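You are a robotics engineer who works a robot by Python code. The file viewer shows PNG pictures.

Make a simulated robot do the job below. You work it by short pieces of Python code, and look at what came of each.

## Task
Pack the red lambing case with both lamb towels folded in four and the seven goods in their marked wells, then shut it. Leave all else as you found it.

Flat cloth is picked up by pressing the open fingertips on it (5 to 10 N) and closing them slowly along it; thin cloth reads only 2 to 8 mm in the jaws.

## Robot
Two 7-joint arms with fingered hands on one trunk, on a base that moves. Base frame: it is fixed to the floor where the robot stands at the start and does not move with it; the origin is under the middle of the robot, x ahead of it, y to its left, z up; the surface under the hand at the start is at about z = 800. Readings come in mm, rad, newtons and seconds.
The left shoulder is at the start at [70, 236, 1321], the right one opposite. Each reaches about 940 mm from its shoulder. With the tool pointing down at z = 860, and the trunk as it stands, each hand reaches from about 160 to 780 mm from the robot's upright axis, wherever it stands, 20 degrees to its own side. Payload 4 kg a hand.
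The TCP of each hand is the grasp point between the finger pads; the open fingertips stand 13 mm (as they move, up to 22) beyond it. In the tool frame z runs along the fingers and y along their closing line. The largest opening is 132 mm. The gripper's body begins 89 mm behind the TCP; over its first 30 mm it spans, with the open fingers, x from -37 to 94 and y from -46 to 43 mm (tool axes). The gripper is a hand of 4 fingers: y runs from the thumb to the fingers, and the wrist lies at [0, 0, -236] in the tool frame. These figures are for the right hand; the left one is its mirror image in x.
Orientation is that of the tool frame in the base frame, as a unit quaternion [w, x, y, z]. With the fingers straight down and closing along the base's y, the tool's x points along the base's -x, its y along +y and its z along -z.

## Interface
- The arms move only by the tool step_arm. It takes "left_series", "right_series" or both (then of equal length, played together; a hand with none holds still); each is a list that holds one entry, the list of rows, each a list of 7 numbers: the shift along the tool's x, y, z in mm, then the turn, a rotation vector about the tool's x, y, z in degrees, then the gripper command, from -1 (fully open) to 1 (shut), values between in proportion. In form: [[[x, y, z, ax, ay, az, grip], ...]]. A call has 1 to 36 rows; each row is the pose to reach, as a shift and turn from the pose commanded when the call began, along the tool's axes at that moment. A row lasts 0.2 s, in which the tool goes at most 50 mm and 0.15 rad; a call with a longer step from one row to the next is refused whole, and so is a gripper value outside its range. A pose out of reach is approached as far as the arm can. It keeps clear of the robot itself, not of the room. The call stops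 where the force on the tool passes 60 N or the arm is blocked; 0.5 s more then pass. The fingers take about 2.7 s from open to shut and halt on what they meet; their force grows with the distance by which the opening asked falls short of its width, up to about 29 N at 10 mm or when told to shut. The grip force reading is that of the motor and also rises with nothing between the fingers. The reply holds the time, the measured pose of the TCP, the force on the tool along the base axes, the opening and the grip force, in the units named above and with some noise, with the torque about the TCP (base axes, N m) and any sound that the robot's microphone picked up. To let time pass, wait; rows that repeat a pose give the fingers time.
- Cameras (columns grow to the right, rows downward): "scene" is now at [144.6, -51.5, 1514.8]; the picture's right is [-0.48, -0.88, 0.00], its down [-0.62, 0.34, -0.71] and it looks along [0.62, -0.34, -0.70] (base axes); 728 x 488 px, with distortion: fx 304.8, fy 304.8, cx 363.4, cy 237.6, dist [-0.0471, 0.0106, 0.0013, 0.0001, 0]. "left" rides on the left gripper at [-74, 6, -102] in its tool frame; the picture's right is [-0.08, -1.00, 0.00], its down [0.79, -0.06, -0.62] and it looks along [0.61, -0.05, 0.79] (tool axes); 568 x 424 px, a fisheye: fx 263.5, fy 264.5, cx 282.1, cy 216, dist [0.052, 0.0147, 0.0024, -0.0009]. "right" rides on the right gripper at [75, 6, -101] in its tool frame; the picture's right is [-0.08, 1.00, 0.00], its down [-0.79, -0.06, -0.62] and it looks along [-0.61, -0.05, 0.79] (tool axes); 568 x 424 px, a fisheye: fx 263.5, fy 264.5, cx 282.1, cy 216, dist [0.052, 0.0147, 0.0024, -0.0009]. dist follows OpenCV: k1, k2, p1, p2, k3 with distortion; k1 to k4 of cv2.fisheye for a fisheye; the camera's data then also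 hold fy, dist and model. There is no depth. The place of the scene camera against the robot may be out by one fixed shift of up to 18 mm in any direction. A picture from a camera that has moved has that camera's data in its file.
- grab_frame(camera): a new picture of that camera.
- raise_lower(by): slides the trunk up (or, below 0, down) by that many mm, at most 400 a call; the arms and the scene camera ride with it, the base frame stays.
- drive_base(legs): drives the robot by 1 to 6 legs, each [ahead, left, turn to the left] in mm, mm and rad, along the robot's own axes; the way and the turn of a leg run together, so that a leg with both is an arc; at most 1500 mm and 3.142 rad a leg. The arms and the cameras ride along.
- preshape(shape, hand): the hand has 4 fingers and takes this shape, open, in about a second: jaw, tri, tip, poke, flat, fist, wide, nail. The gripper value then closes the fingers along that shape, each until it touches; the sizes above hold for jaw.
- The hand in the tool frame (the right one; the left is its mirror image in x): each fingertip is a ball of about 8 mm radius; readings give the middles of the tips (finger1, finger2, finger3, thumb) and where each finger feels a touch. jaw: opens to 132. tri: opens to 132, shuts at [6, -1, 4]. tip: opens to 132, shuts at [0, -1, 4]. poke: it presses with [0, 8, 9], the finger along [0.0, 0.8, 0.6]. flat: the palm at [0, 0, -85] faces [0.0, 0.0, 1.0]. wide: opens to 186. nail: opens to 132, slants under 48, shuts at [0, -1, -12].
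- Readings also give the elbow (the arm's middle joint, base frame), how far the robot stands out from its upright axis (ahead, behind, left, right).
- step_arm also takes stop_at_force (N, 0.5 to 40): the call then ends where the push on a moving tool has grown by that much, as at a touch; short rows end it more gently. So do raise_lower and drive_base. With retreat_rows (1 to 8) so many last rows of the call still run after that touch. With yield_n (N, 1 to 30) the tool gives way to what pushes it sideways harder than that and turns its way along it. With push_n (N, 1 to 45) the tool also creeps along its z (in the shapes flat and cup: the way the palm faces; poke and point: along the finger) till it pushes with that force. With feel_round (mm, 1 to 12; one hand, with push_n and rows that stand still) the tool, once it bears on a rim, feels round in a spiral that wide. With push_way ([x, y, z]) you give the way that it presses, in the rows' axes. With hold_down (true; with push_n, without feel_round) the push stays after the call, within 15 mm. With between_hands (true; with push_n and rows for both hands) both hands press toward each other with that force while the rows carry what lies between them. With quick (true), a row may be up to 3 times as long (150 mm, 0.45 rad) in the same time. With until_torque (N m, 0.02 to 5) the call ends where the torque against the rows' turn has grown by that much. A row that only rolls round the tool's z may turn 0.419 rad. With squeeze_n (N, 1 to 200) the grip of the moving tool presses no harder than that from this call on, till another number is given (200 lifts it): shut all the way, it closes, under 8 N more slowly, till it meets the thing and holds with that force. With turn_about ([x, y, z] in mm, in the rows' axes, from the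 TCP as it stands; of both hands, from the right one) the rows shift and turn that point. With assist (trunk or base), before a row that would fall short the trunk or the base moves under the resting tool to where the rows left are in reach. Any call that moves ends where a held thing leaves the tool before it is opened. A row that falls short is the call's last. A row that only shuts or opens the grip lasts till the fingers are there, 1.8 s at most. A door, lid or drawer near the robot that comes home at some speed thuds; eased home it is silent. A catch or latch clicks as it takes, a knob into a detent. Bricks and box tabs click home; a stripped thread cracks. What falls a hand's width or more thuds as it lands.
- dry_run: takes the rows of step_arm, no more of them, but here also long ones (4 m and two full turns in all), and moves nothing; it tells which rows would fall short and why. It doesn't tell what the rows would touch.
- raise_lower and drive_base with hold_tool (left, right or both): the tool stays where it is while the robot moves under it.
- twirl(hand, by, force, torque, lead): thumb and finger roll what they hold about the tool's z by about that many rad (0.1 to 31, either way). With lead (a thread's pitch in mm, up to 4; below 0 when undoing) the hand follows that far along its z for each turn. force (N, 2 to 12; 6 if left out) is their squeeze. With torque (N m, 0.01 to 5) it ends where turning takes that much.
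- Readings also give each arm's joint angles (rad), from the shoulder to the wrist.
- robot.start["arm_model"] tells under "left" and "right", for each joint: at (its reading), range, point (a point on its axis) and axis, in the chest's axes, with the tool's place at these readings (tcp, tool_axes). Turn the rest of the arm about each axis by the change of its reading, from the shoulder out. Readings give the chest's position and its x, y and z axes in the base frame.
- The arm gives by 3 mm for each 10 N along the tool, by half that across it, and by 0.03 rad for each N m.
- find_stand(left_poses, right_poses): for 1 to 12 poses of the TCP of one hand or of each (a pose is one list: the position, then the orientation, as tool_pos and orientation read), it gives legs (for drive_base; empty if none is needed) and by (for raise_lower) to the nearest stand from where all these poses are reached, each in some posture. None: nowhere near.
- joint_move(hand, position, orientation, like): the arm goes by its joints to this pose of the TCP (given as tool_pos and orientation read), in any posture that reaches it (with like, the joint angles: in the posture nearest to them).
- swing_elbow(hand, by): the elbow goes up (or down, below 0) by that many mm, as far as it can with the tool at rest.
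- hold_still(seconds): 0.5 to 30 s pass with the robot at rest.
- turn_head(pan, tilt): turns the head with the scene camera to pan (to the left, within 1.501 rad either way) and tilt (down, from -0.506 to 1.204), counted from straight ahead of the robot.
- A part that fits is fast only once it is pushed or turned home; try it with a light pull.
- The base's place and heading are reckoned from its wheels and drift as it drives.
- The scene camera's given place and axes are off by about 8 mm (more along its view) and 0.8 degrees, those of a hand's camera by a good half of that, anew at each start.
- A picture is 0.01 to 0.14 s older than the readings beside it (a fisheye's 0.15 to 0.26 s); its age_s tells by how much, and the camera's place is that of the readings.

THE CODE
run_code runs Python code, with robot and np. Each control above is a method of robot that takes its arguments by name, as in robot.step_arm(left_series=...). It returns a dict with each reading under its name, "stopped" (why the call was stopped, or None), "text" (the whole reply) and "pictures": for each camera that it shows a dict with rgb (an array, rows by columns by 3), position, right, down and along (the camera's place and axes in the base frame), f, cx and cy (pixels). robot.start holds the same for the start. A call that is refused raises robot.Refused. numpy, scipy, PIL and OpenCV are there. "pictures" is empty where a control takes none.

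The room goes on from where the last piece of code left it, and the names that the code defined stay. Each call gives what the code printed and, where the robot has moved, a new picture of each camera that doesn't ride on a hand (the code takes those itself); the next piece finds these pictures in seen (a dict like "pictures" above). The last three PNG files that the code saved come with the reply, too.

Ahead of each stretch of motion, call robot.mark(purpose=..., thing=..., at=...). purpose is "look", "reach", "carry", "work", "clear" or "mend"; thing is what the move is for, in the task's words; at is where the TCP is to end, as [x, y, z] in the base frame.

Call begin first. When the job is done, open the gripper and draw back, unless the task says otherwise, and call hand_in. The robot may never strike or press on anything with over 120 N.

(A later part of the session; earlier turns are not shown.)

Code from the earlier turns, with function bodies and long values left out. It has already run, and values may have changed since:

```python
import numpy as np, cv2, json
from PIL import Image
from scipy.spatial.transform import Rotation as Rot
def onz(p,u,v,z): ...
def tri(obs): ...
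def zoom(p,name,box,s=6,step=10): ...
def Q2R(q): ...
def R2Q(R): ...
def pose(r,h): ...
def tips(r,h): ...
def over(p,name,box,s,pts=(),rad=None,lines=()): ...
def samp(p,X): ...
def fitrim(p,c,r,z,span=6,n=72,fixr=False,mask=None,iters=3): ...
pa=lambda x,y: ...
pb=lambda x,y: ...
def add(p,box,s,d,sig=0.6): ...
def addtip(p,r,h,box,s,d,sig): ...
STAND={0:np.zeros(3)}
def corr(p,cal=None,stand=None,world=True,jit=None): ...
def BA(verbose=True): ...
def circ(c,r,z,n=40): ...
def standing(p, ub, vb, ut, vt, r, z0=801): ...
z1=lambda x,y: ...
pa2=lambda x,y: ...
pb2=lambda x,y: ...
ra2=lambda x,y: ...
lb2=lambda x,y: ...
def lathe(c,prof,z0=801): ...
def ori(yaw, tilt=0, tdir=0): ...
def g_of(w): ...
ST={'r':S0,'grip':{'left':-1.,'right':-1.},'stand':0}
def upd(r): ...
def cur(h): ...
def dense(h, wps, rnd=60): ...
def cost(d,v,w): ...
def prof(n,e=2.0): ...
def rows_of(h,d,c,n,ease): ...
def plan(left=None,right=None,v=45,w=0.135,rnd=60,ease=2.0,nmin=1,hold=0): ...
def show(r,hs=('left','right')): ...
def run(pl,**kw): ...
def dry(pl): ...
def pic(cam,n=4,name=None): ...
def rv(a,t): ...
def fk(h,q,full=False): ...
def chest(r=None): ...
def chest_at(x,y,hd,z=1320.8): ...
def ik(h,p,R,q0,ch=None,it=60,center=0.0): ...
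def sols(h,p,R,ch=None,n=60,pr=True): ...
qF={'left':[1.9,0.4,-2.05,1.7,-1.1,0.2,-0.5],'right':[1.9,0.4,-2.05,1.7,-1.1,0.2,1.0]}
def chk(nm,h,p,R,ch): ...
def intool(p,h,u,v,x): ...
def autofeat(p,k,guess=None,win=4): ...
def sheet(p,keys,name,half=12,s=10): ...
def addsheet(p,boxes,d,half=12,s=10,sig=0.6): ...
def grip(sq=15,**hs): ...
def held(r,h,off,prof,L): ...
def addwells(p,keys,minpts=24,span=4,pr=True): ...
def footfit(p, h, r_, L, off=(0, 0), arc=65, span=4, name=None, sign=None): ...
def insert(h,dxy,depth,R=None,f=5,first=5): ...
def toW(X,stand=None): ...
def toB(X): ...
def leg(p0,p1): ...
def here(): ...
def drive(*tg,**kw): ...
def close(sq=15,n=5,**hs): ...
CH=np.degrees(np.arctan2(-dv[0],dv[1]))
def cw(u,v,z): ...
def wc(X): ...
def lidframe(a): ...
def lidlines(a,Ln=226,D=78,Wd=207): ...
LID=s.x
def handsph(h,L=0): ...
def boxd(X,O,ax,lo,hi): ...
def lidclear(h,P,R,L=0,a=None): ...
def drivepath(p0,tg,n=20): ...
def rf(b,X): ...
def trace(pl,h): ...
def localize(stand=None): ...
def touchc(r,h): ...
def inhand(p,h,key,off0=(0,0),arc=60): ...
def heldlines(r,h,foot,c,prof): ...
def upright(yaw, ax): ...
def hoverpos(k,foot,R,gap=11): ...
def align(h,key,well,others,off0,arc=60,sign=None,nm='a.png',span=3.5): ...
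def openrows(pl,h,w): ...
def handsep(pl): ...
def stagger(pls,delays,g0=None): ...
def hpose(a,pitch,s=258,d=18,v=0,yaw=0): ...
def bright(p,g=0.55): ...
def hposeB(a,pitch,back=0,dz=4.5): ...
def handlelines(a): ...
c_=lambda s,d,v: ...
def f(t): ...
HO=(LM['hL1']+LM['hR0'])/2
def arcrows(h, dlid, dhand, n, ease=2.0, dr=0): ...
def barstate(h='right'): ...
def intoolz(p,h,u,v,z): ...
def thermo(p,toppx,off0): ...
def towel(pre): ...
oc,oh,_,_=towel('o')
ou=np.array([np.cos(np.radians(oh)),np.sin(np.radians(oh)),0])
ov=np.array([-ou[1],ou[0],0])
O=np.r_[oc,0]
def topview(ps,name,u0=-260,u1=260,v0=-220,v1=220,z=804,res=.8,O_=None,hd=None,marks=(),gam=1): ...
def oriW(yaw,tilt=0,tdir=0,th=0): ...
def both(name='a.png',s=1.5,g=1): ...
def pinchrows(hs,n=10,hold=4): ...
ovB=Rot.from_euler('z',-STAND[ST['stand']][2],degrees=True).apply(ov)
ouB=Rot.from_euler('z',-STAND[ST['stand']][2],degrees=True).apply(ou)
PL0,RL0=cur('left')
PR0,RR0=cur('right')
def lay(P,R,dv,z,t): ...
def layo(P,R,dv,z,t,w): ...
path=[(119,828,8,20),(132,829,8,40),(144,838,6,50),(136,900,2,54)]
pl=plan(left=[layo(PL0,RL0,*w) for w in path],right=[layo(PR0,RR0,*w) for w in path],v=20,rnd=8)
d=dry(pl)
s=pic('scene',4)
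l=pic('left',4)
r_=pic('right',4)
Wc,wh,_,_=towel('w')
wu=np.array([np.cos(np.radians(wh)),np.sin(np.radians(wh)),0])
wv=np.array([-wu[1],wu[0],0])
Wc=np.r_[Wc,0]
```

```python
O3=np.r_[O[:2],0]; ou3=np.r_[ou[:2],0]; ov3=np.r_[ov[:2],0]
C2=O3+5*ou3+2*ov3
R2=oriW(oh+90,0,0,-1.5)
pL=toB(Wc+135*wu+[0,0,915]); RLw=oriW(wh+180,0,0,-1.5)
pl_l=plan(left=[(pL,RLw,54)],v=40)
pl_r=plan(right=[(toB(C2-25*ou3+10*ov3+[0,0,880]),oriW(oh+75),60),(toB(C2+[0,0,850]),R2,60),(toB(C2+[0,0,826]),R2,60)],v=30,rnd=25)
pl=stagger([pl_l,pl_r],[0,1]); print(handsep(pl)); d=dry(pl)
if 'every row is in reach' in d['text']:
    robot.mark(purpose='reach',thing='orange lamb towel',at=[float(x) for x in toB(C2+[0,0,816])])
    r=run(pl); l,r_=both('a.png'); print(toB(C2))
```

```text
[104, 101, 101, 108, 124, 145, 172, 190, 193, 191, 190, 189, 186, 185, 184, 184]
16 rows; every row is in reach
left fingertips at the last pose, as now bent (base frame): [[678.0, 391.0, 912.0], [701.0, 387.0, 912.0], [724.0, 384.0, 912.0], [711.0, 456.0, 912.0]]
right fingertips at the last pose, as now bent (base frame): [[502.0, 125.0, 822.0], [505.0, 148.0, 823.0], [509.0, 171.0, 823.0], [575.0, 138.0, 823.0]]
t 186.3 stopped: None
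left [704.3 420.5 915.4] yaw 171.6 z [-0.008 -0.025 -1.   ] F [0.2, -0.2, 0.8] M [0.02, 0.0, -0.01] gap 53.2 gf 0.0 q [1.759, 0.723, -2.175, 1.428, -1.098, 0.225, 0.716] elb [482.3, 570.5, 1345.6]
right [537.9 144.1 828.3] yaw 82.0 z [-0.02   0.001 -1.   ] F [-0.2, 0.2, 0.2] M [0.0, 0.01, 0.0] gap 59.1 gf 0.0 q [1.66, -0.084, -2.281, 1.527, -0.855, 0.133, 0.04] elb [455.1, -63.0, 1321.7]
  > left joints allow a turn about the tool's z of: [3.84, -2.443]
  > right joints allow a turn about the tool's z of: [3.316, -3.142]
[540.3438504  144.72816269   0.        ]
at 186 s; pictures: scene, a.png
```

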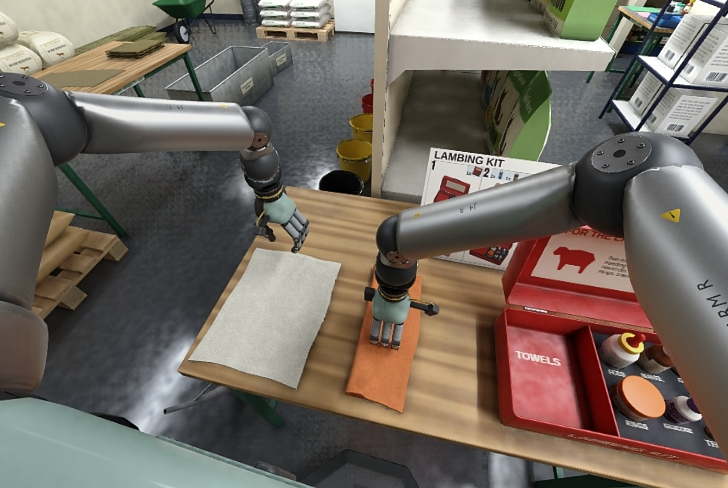

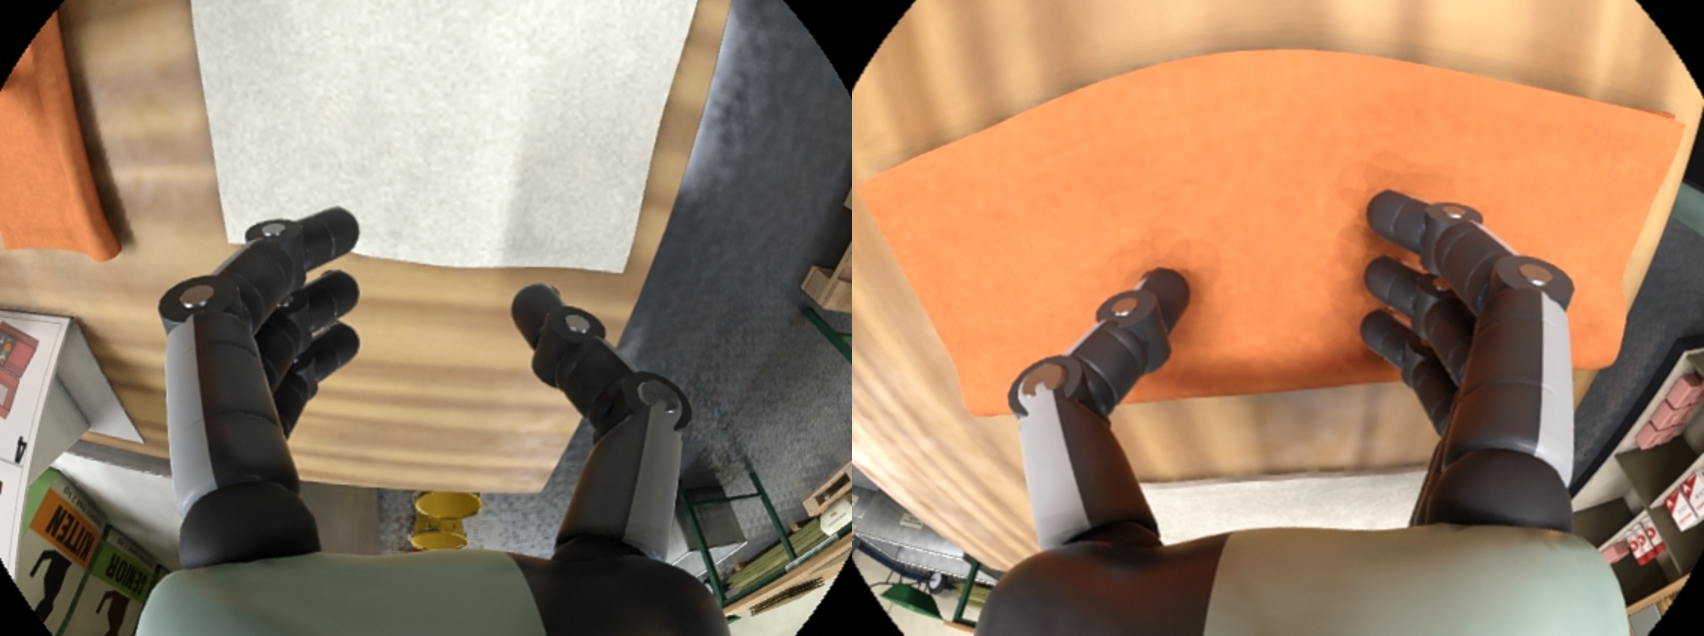

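```python
q=corr(r_,world=False)
e1=onz(q,(857-852)/1.5,185/1.5,807); e2=onz(q,(1683-852)/1.5,124/1.5,807); P,R=cur('right')
print('ends rel. tcp along u',(e1-P)@ouB,(e2-P)@ouB)
robot.mark(purpose='work',thing='orange lamb towel',at=[float(x) for x in toB(C2+[0,0,818])])
g=ST['grip']['right']
r=run({'right_series':[[[0,0,0,0,0,0,g]]*6]},push_n=7)
r=run(pinchrows(['right']),push_n=7,squeeze_n=20); print(r['right_fingertips'])
p=pic('right',3); Image.fromarray(p['rgb']).resize((1136,848),Image.BICUBIC).save('a.png')
```

```text
ends rel. tcp along u 171.84707530994646 -173.1332541625707
t 187.9 stopped: None
right [537.9 144.3 819.6] yaw 82.0 z [-0.018  0.003 -1.   ] F [-0.1, -1.3, 7.1] M [-0.02, 0.07, 0.03] gap 59.6 gf 0.2 q [1.642, -0.089, -2.29, 1.508, -0.848, 0.126, 0.033] elb [457.4, -58.2, 1314.5]
  > left_mean force: [0.01, 0.13, 0.15]
  > right_mean force: [0.13, -0.32, 3.01]
  > right joints allow a turn about the tool's z of: [3.316, -3.142]
t 193.7 stopped: None
right [538.1 145.3 818.4] yaw 82.1 z [-0.021  0.003 -1.   ] F [-1.4, 0.6, 5.5] M [0.01, 0.09, -0.01] gap 11.3 gf 20.0 q [1.639, -0.089, -2.29, 1.504, -0.848, 0.129, 0.028] elb [454.9, -59.6, 1312.4]
  > left_mean force: [0.05, 0.01, -0.01]
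  > right_mean force: [-0.87, -0.19, 6.75]
  > right joints allow a turn about the tool's z of: [3.316, -3.142]
[[22.8, 8.7, 2.7], [0.1, 15.1, 4.7], [-23.3, 9.1, 2.3], [0.2, -8.3, 1.2]]
at 194 s; pictures: scene, a.png
```

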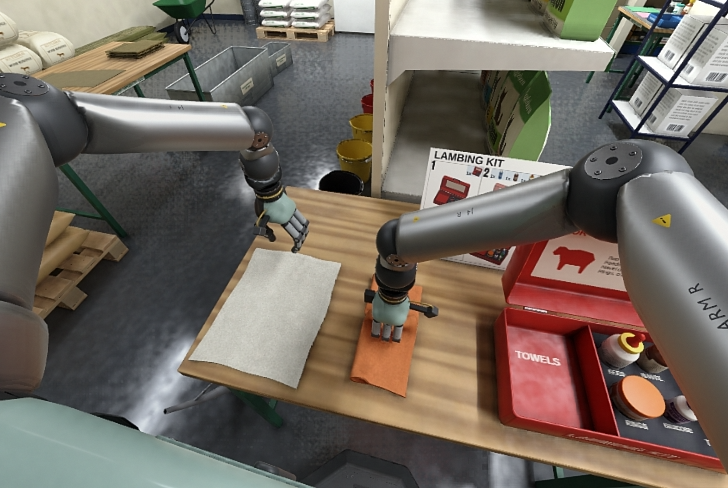

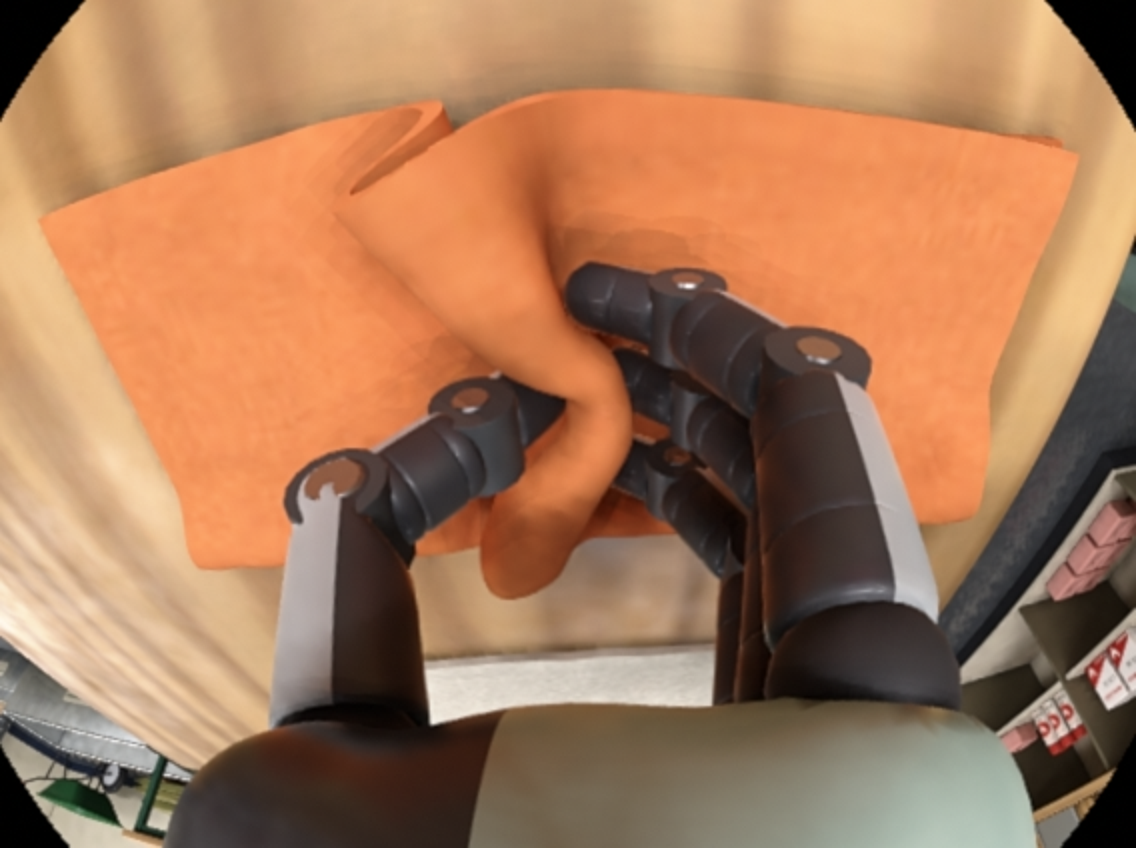

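```python
P,R=cur('right')
pl=plan(right=[(np.r_[P[:2],850],None,None),(np.r_[P[:2],975],oriW(oh+90),None),(np.r_[(P-45*ovB-8*ouB)[:2],1030],None,None)],v=22,rnd=25)
d=dry(pl)
robot.mark(purpose='carry',thing='orange lamb towel',at=[float(x) for x in toB(cw(-150,115,850))])
r=run(pl); print(r['right_fingertips'])
l,r_=both('a.png'); s=pic('scene',3); zoom(s,'z.png',(340,220,500,400),6)
```

```text
13 rows; every row is in reach
right fingertips at the last pose, as now bent (base frame): [[511.0, 79.0, 1024.0], [508.0, 103.0, 1022.0], [518.0, 125.0, 1024.0], [531.0, 99.0, 1026.0]]
t 197.3 stopped: None
right [ 523.6  100.9 1027. ] yaw 81.6 z [-0.001  0.004 -1.   ] F [0.6, -0.4, 0.2] M [0.03, 0.03, -0.03] gap 8.2 gf 20.3 q [2.014, 0.197, -1.998, 1.894, -1.115, 0.305, 0.101] elb [416.5, -151.0, 1447.0]
  > right joints allow a turn about the tool's z of: [2.967, -3.316]
[[22.9, 6.7, 3.0], [0.6, 15.8, 5.0], [-22.6, 7.5, 2.1], [0.2, -8.3, 1.2]]
at 199 s; pictures: scene, a.png, z.png
```

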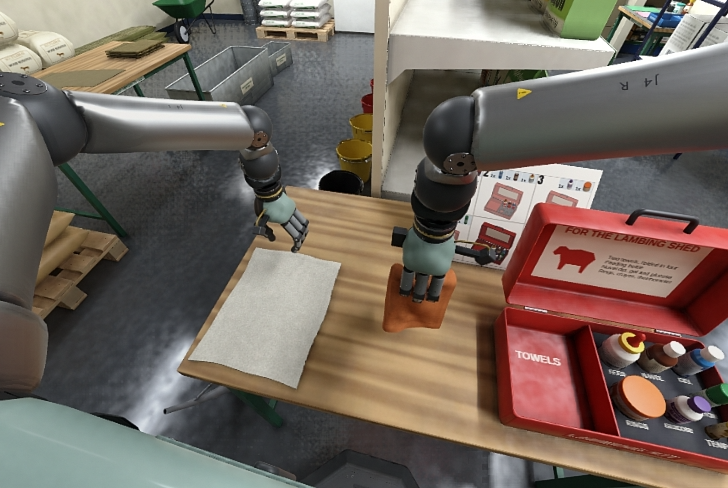

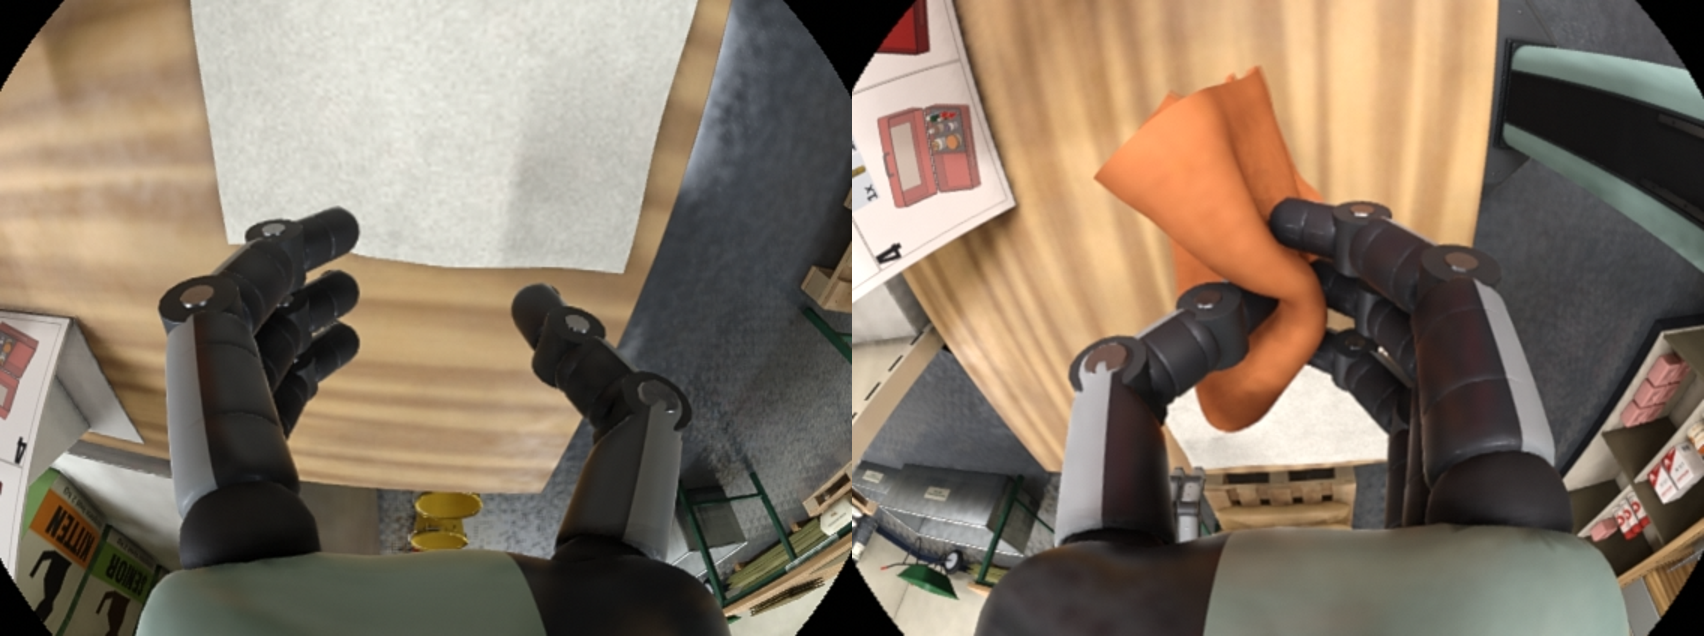

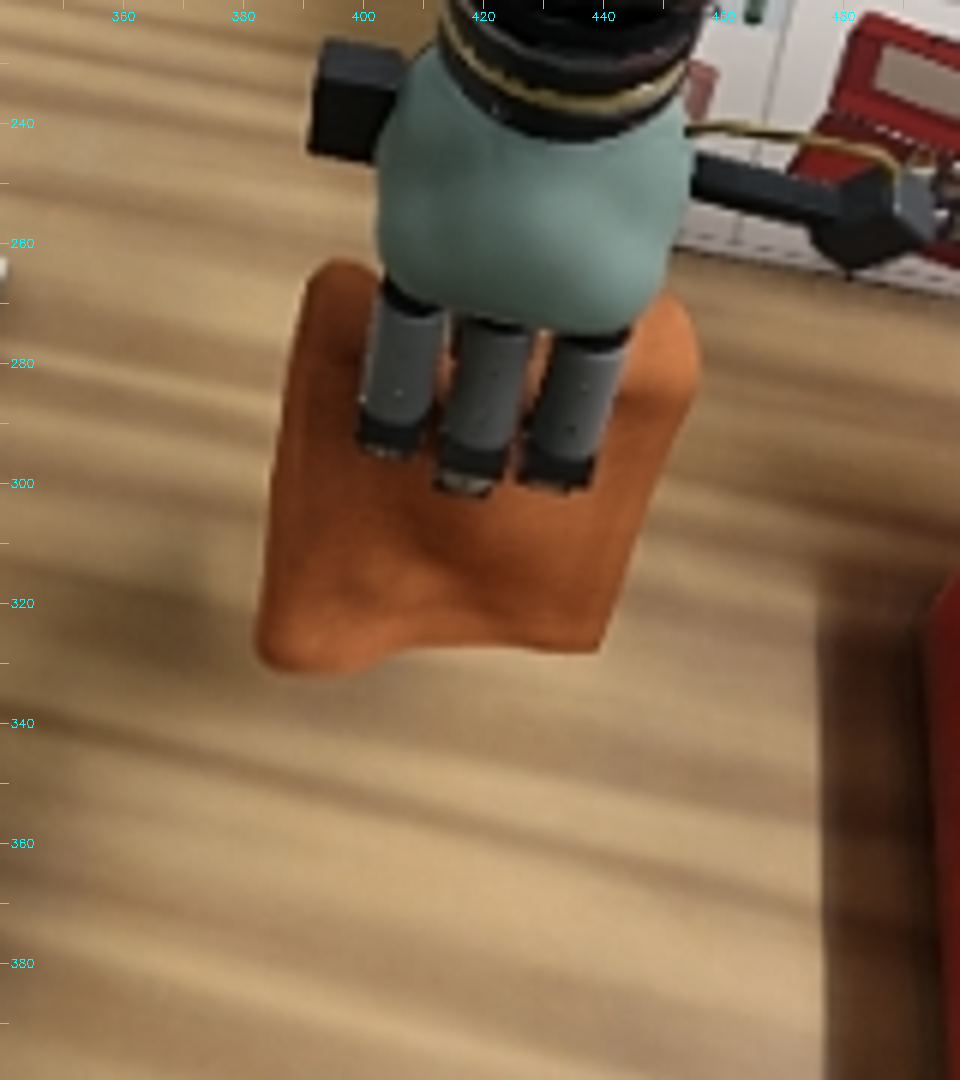

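```python
P,R=cur('right'); qs=corr(s,world=False); qr=corr(r_,world=False)
X,e=tri([(qs,439.3,328.2),(qr,270.7,44)]); print('near-half bottom right corner',((X-P)@ouB).round(),((X-P)@ovB).round(),(X-P)[2].round(),e)
zb=X[2]
for nm,q,u,v in(('far half corner',qr,213,61),('inner',qr,253,49),('bl',qs,383.5,330),('bm',qs,412,327)):
    Y=onz(q,u,v,zb); print(nm,((Y-P)@ouB).round(),((Y-P)@ovB).round())
X,e=tri([(qs,451,269),(qr,(1095-852)/1.5,177/1.5)]); print('top right',((X-P)@ouB).round(),((X-P)@ovB).round(),(X-P)[2].round(),e)
print(LID)
zoom(s,'z.png',(480,280,640,450),6)
topview([s],'t.png',-260,20,-30,240,z=880,res=.5,O_=HO,hd=CH)
```

```text
near-half bottom right corner 4.0 -65.0 -156.0 [1.1, 1.1]
far half corner 60.0 -55.0
inner 21.0 -61.0
bl -28.0 52.0
bm -7.0 -7.0
top right 37.0 -52.0 19.0 [2.3, 2.3]
[100.25497043 227.70256857  75.71626917 206.92785963   5.2264364    2.23947887]
at 199 s; pictures: z.png, t.png
```

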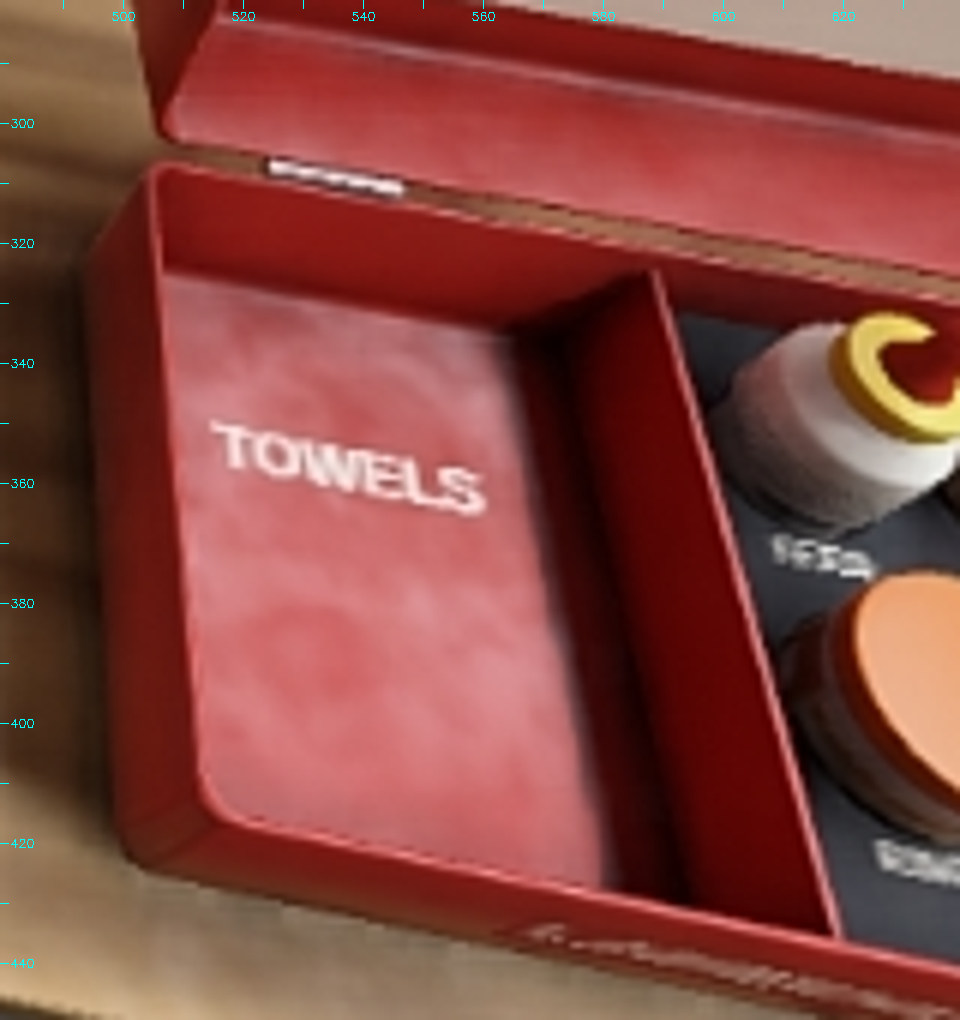

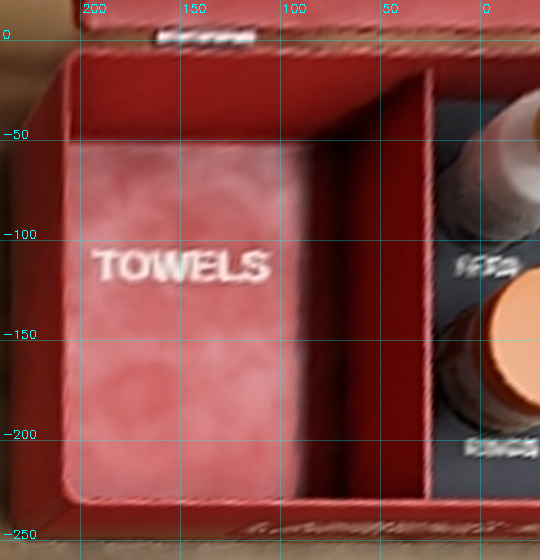

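```python
def cpose(u,z,t,v=117,yaw=90,w=None): return (toB(cw(u,v,z)),oriW(CH+yaw,t,CH),w)
def wallclear(h,P,R):
    C,rad=handsph(h); X=np.array([wc(x) for x in P+C@R.T]); out=[]
    for x,r0 in zip(X,rad):
        dz=max(0,x[2]-881); out.append(min(np.hypot(dz,max(0,min(x[0]+228,-7-x[0]))),np.hypot(dz,max(0,min(x[1]-24,206-x[1]))))-r0)
    return min(out)
def clr(pl,h='right'):
    s_=STAND[ST['stand']][2]; Rz=Rot.from_euler('z',s_,degrees=True).as_matrix()
    for P,R in trace(pl,h):
        Pw=toW(P); print(wc(Pw).round(),'lid %.0f'%lidclear(h,Pw,Rz@R),'wall %.0f'%wallclear(h,Pw,Rz@R))
print(wc(cw(-100,100,900)))
pl=plan(right=[cpose(-85,1066,2,v=270),cpose(-72,1066,4),cpose(-58,1008,6),cpose(-38,967,7),cpose(-76,946,8),cpose(-104,912,9)],v=26,rnd=30)
clr(pl); d=dry(pl)
for a in((-135,872,10),(-150,856,10),(-155,852,8),(-160,850,5)):
    P,R,_=cpose(*a); print(a,wallclear('right',toW(P),Rot.from_euler('z',STAND[ST['stand']][2],degrees=True).as_matrix()@R))
```

```text
[-100.  100.  900.]
[ -86.  408. 1029.] lid 161 wall 134
[ -86.  390. 1034.] lid 151 wall 138
[ -85.  366. 1040.] lid 139 wall 145
[ -85.  342. 1047.] lid 130 wall 151
[ -85.  318. 1053.] lid 114 wall 157
[ -85.  293. 1060.] lid 95 wall 164
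[ -84.  269. 1064.] lid 78 wall 168
[ -83.  244. 1066.] lid 63 wall 170
[ -81.  219. 1066.] lid 53 wall 170
[ -79.  194. 1066.] lid 50 wall 169
[ -76.  169. 1066.] lid 48 wall 170
[ -74.  144. 1066.] lid 47 wall 173
[ -70.  122. 1056.] lid 41 wall 168
[ -64.  117. 1033.] lid 32 wall 144
[ -57.  117. 1009.] lid 22 wall 120
[-47. 117. 986.] lid 9 wall 96
[-49. 117. 962.] lid 7 wall 73
[-70. 117. 948.] lid 25 wall 66
[-88. 117. 931.] lid 41 wall 63
[-100.  117.  917.] lid 51 wall 62
[-104.  117.  912.] lid 54 wall 60
21 rows; every row is in reach
right fingertips at the last pose, as now bent (base frame): [[462.0, -215.0, 908.0], [456.0, -191.0, 905.0], [467.0, -169.0, 908.0], [479.0, -194.0, 912.0]]
(-135, 872, 10) 25.093658349376177
(-150, 856, 10) 3.5374912980633546
(-155, 852, 8) -0.6354016761288666
(-160, 850, 5) -2.2135272555510603
at 200 s; pictures: scene
```

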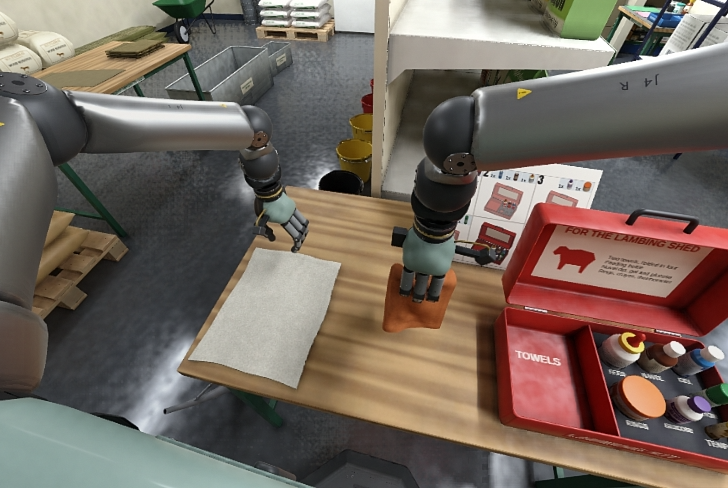

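```python
pl=plan(right=[cpose(-85,1066,2,v=270),cpose(-72,1066,4),cpose(-58,1008,6),cpose(-34,968,7),cpose(-76,947,8),cpose(-104,912,9)],v=24,rnd=30)
robot.mark(purpose='carry',thing='orange lamb towel',at=[float(x) for x in toB(cw(-145,117,862))])
r=run(pl,stop_at_force=None) if False else run(pl)
p=pic('right',3); Image.fromarray(p['rgb']).resize((1136,848),Image.BICUBIC).save('a.png'); s=pic('scene',3); zoom(s,'z.png',(480,280,640,450),6)
```

```text
t 205.0 stopped: None
right [ 472.3 -192.2  911.3] yaw 83.4 z [ 0.156 -0.019 -0.988] F [0.2, 0.1, -1.1] M [0.01, 0.03, 0.0] gap 7.6 gf 19.5 q [1.773, 1.082, -2.147, 2.126, -1.086, -0.257, -0.632] elb [245.5, -378.8, 1336.0]
  > right joints allow a turn about the tool's z of: [3.665, -2.443]
at 205 s; pictures: scene, a.png, z.png
```

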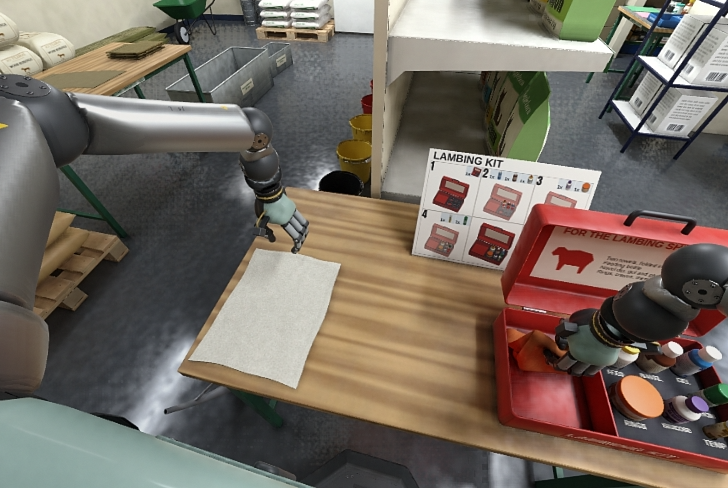

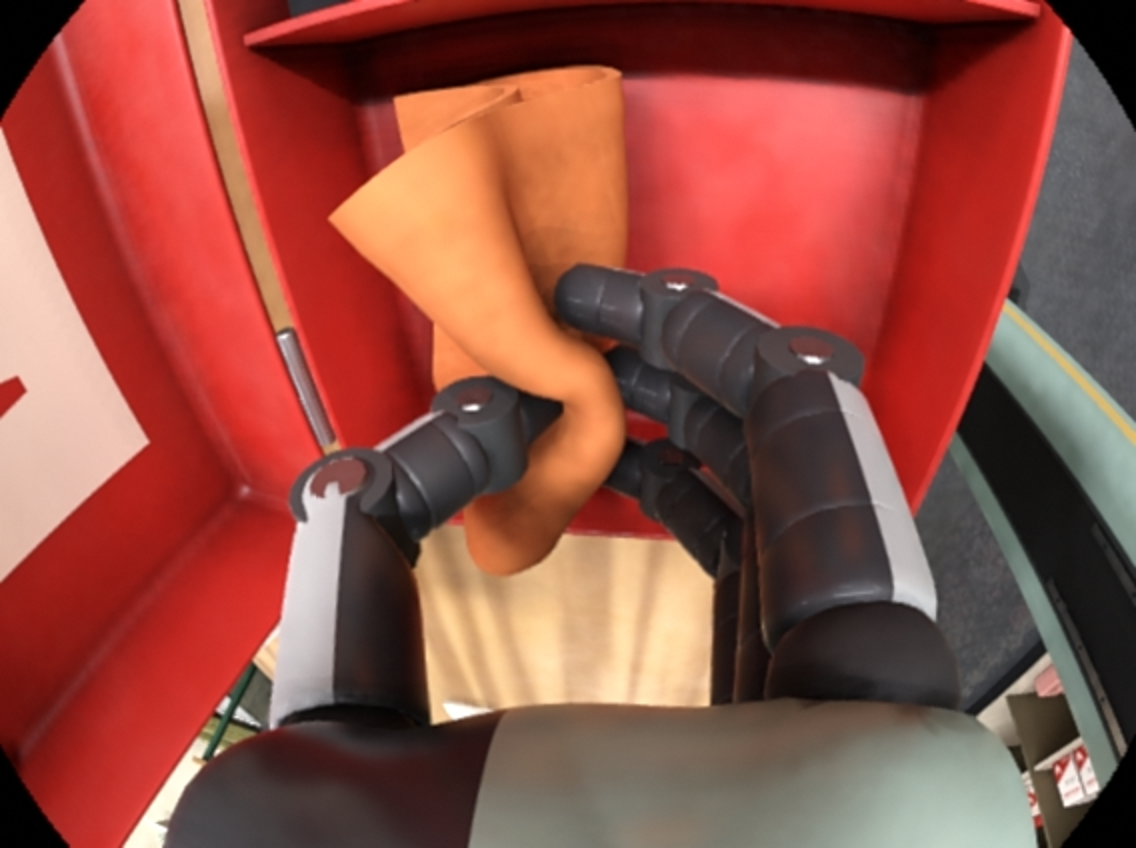

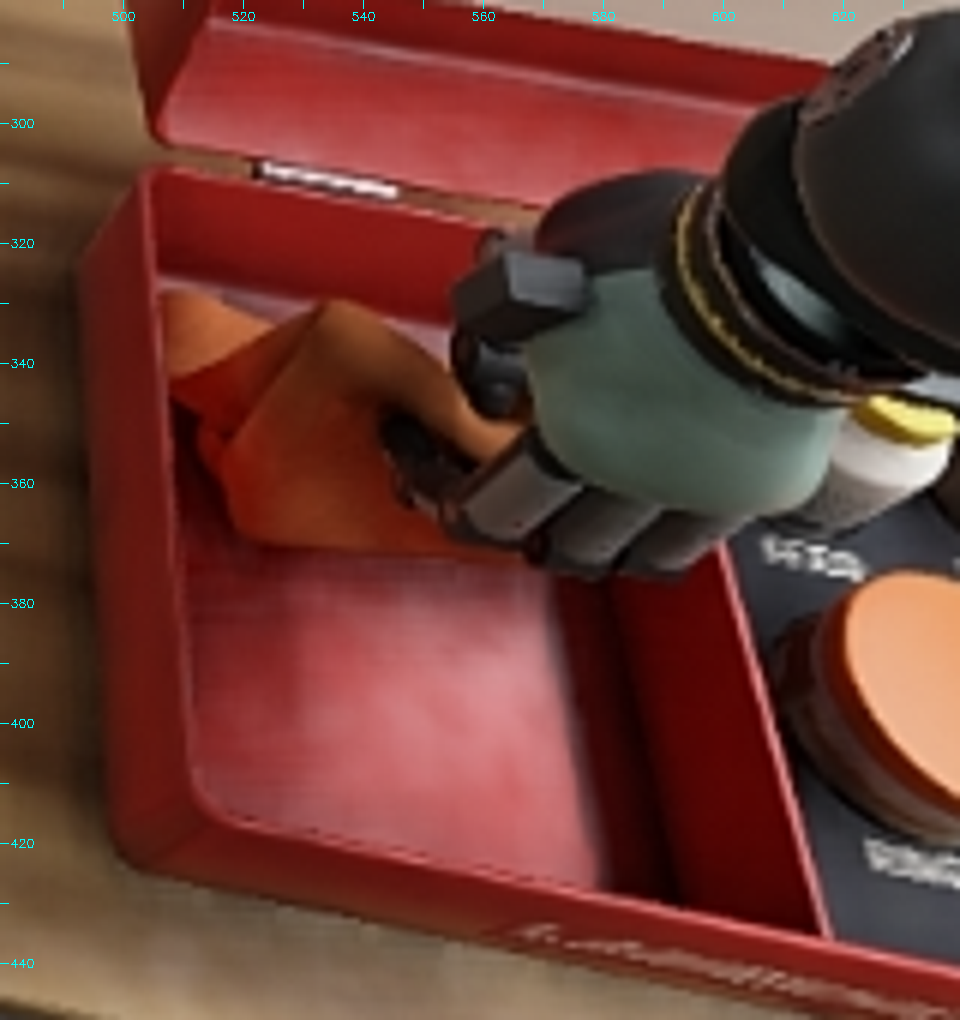

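```python
zoom(p,'z.png',(170,15,330,105),9)
topview([p,s],'t.png',-260,20,-30,240,z=808,res=.45,O_=HO,hd=CH)
print(wc(toW(cur('right')[0])))
```

```text
[-102.38810971  117.23501346  911.3       ]
at 205 s; pictures: z.png, t.png
```

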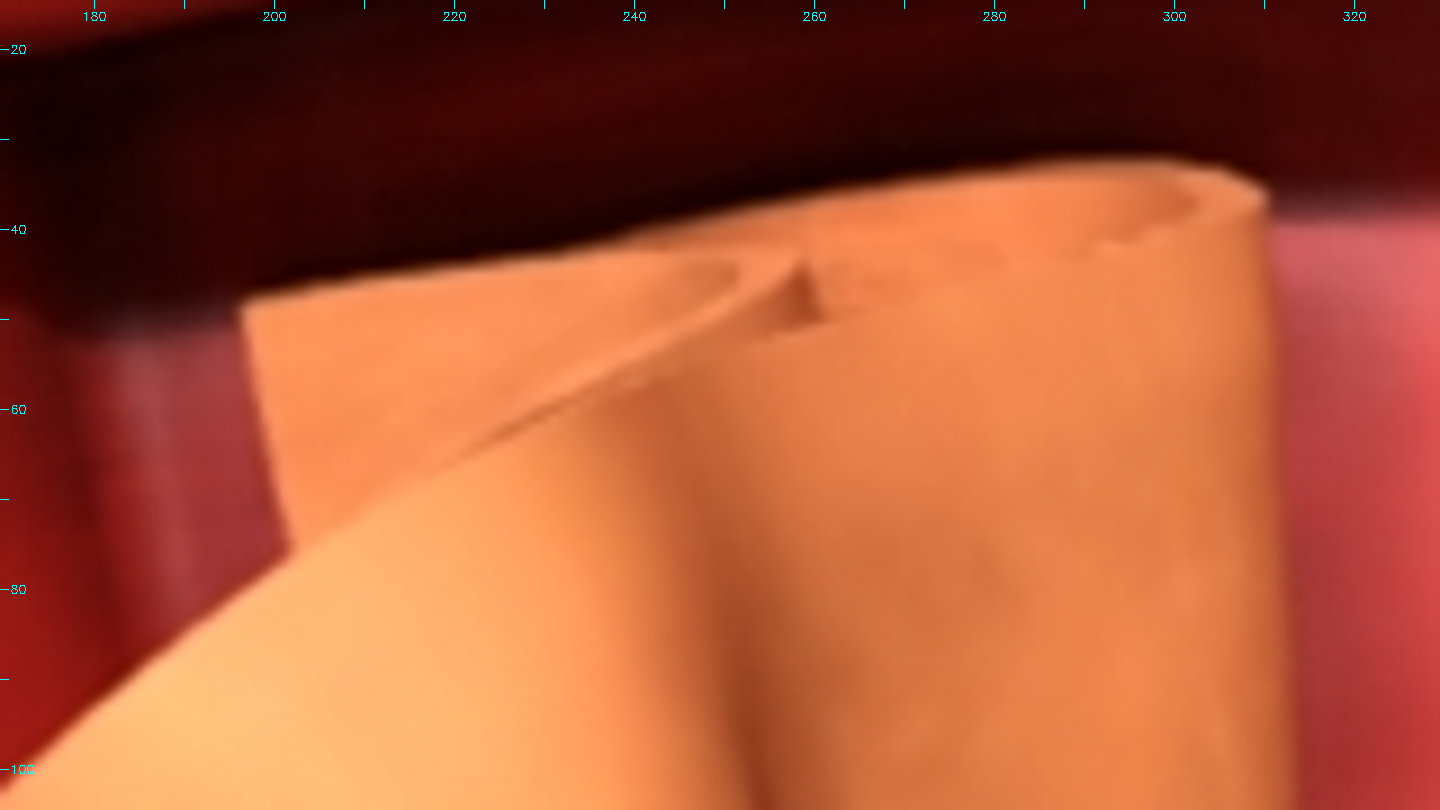

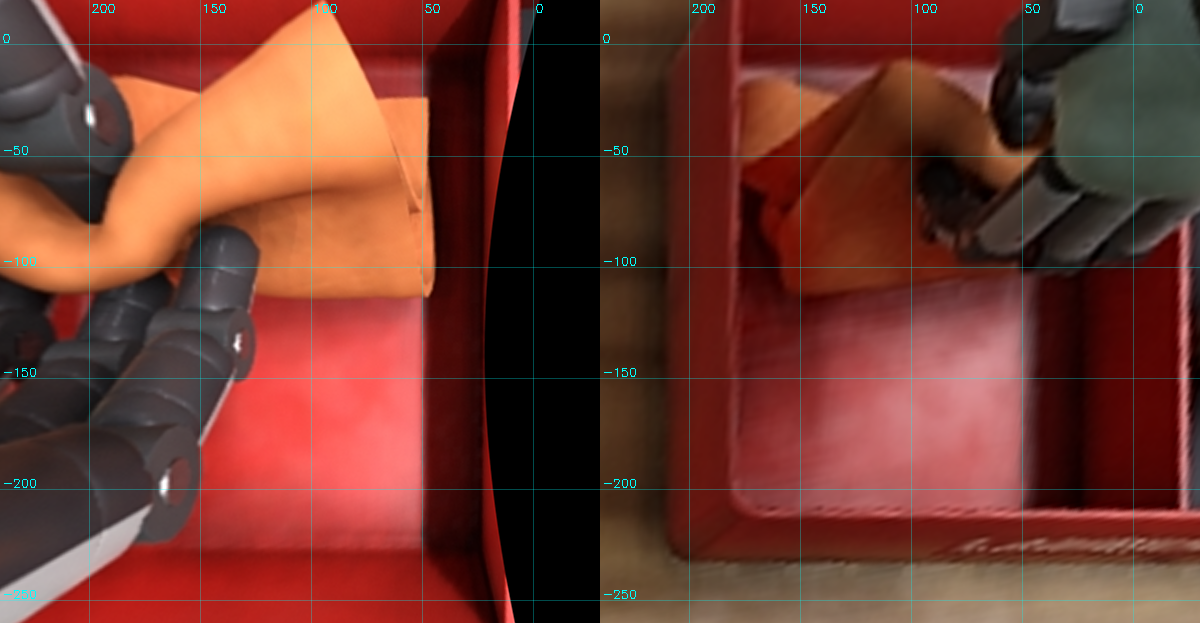

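```python
pl=plan(right=[cpose(-132,880,10),cpose(-156,870,11)],v=16,rnd=20); clr(pl)
robot.mark(purpose='carry',thing='orange lamb towel',at=[float(x) for x in toB(cw(-156,117,870))])
r=run(pl)
p=pic('right',3); Image.fromarray(p['rgb']).resize((1136,848),Image.BICUBIC).save('a.png'); s=pic('scene',3); zoom(s,'z.png',(480,280,640,450),6)
```

```text
[-105.  117.  909.] lid 54 wall 59
[-112.  117.  901.] lid 60 wall 58
[-121.  117.  891.] lid 68 wall 48
[-132.  117.  882.] lid 77 wall 35
[-143.  117.  875.] lid 87 wall 21
[-153.  117.  871.] lid 97 wall 12
[-156.  117.  870.] lid 100 wall 10
t 206.9 stopped: None
right [ 417.9 -187.4  870.6] yaw 83.3 z [ 0.186 -0.026 -0.982] F [-0.5, 0.5, -0.1] M [0.01, 0.05, 0.01] gap 7.5 gf 20.3 q [1.637, 1.183, -2.159, 2.243, -1.009, -0.454, -0.667] elb [214.9, -391.8, 1305.4]
  > right joints allow a turn about the tool's z of: [3.665, -2.269]
at 207 s; pictures: scene, a.png, z.png
```

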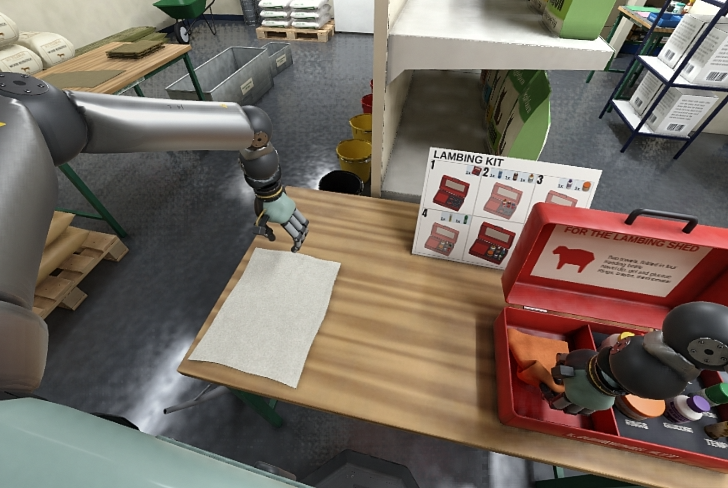

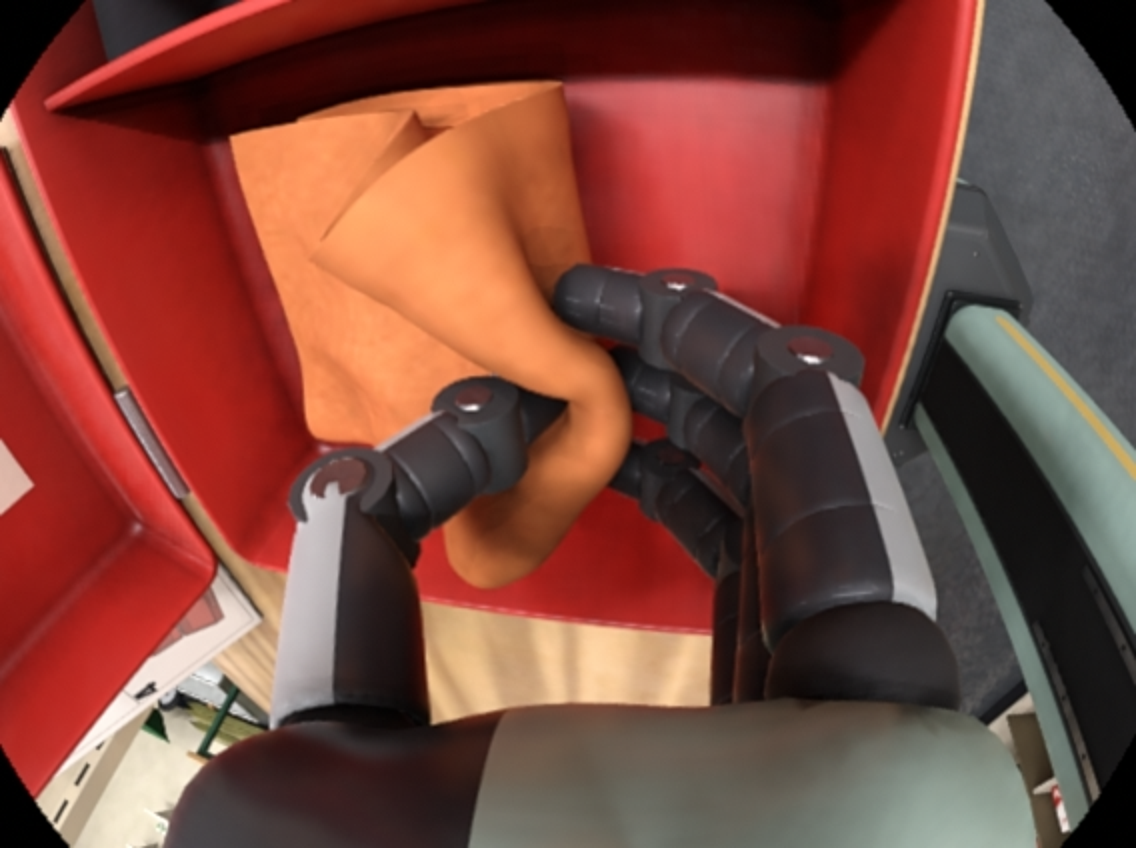

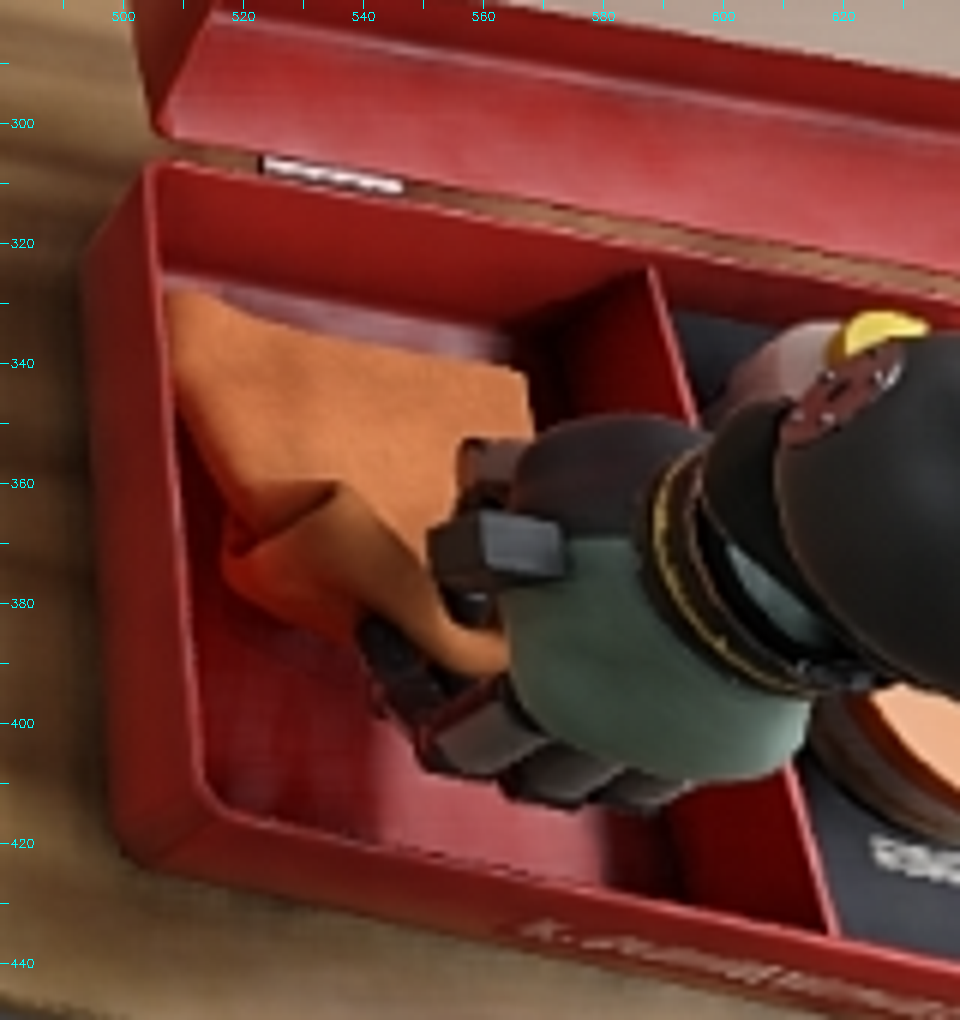

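```python
pl=plan(right=[cpose(-165,880,9),cpose(-179,893,6)],v=12,rnd=10); clr(pl)
r=run(pl)
p=pic('right',3); Image.fromarray(p['rgb']).resize((1136,848),Image.BICUBIC).save('a.png'); s=pic('scene',3); zoom(s,'z.png',(480,280,640,450),6)
```

```text
[-159.  116.  873.] lid 102 wall 9
[-164.  117.  878.] lid 107 wall 4
[-171.  117.  886.] lid 114 wall 0
[-177.  117.  891.] lid 119 wall 4
[-179.  117.  893.] lid 121 wall 6
t 208.4 stopped: None
right [ 394.9 -182.8  892.7] yaw 83.4 z [ 0.107 -0.009 -0.994] F [0.7, 0.2, -1.3] M [0.02, 0.02, -0.02] gap 7.5 gf 19.6 q [1.695, 1.204, -2.131, 2.295, -1.133, -0.346, -0.593] elb [209.1, -396.0, 1311.6]
  > right joints allow a turn about the tool's z of: [3.491, -2.443]
at 208 s; pictures: scene, a.png, z.png
```

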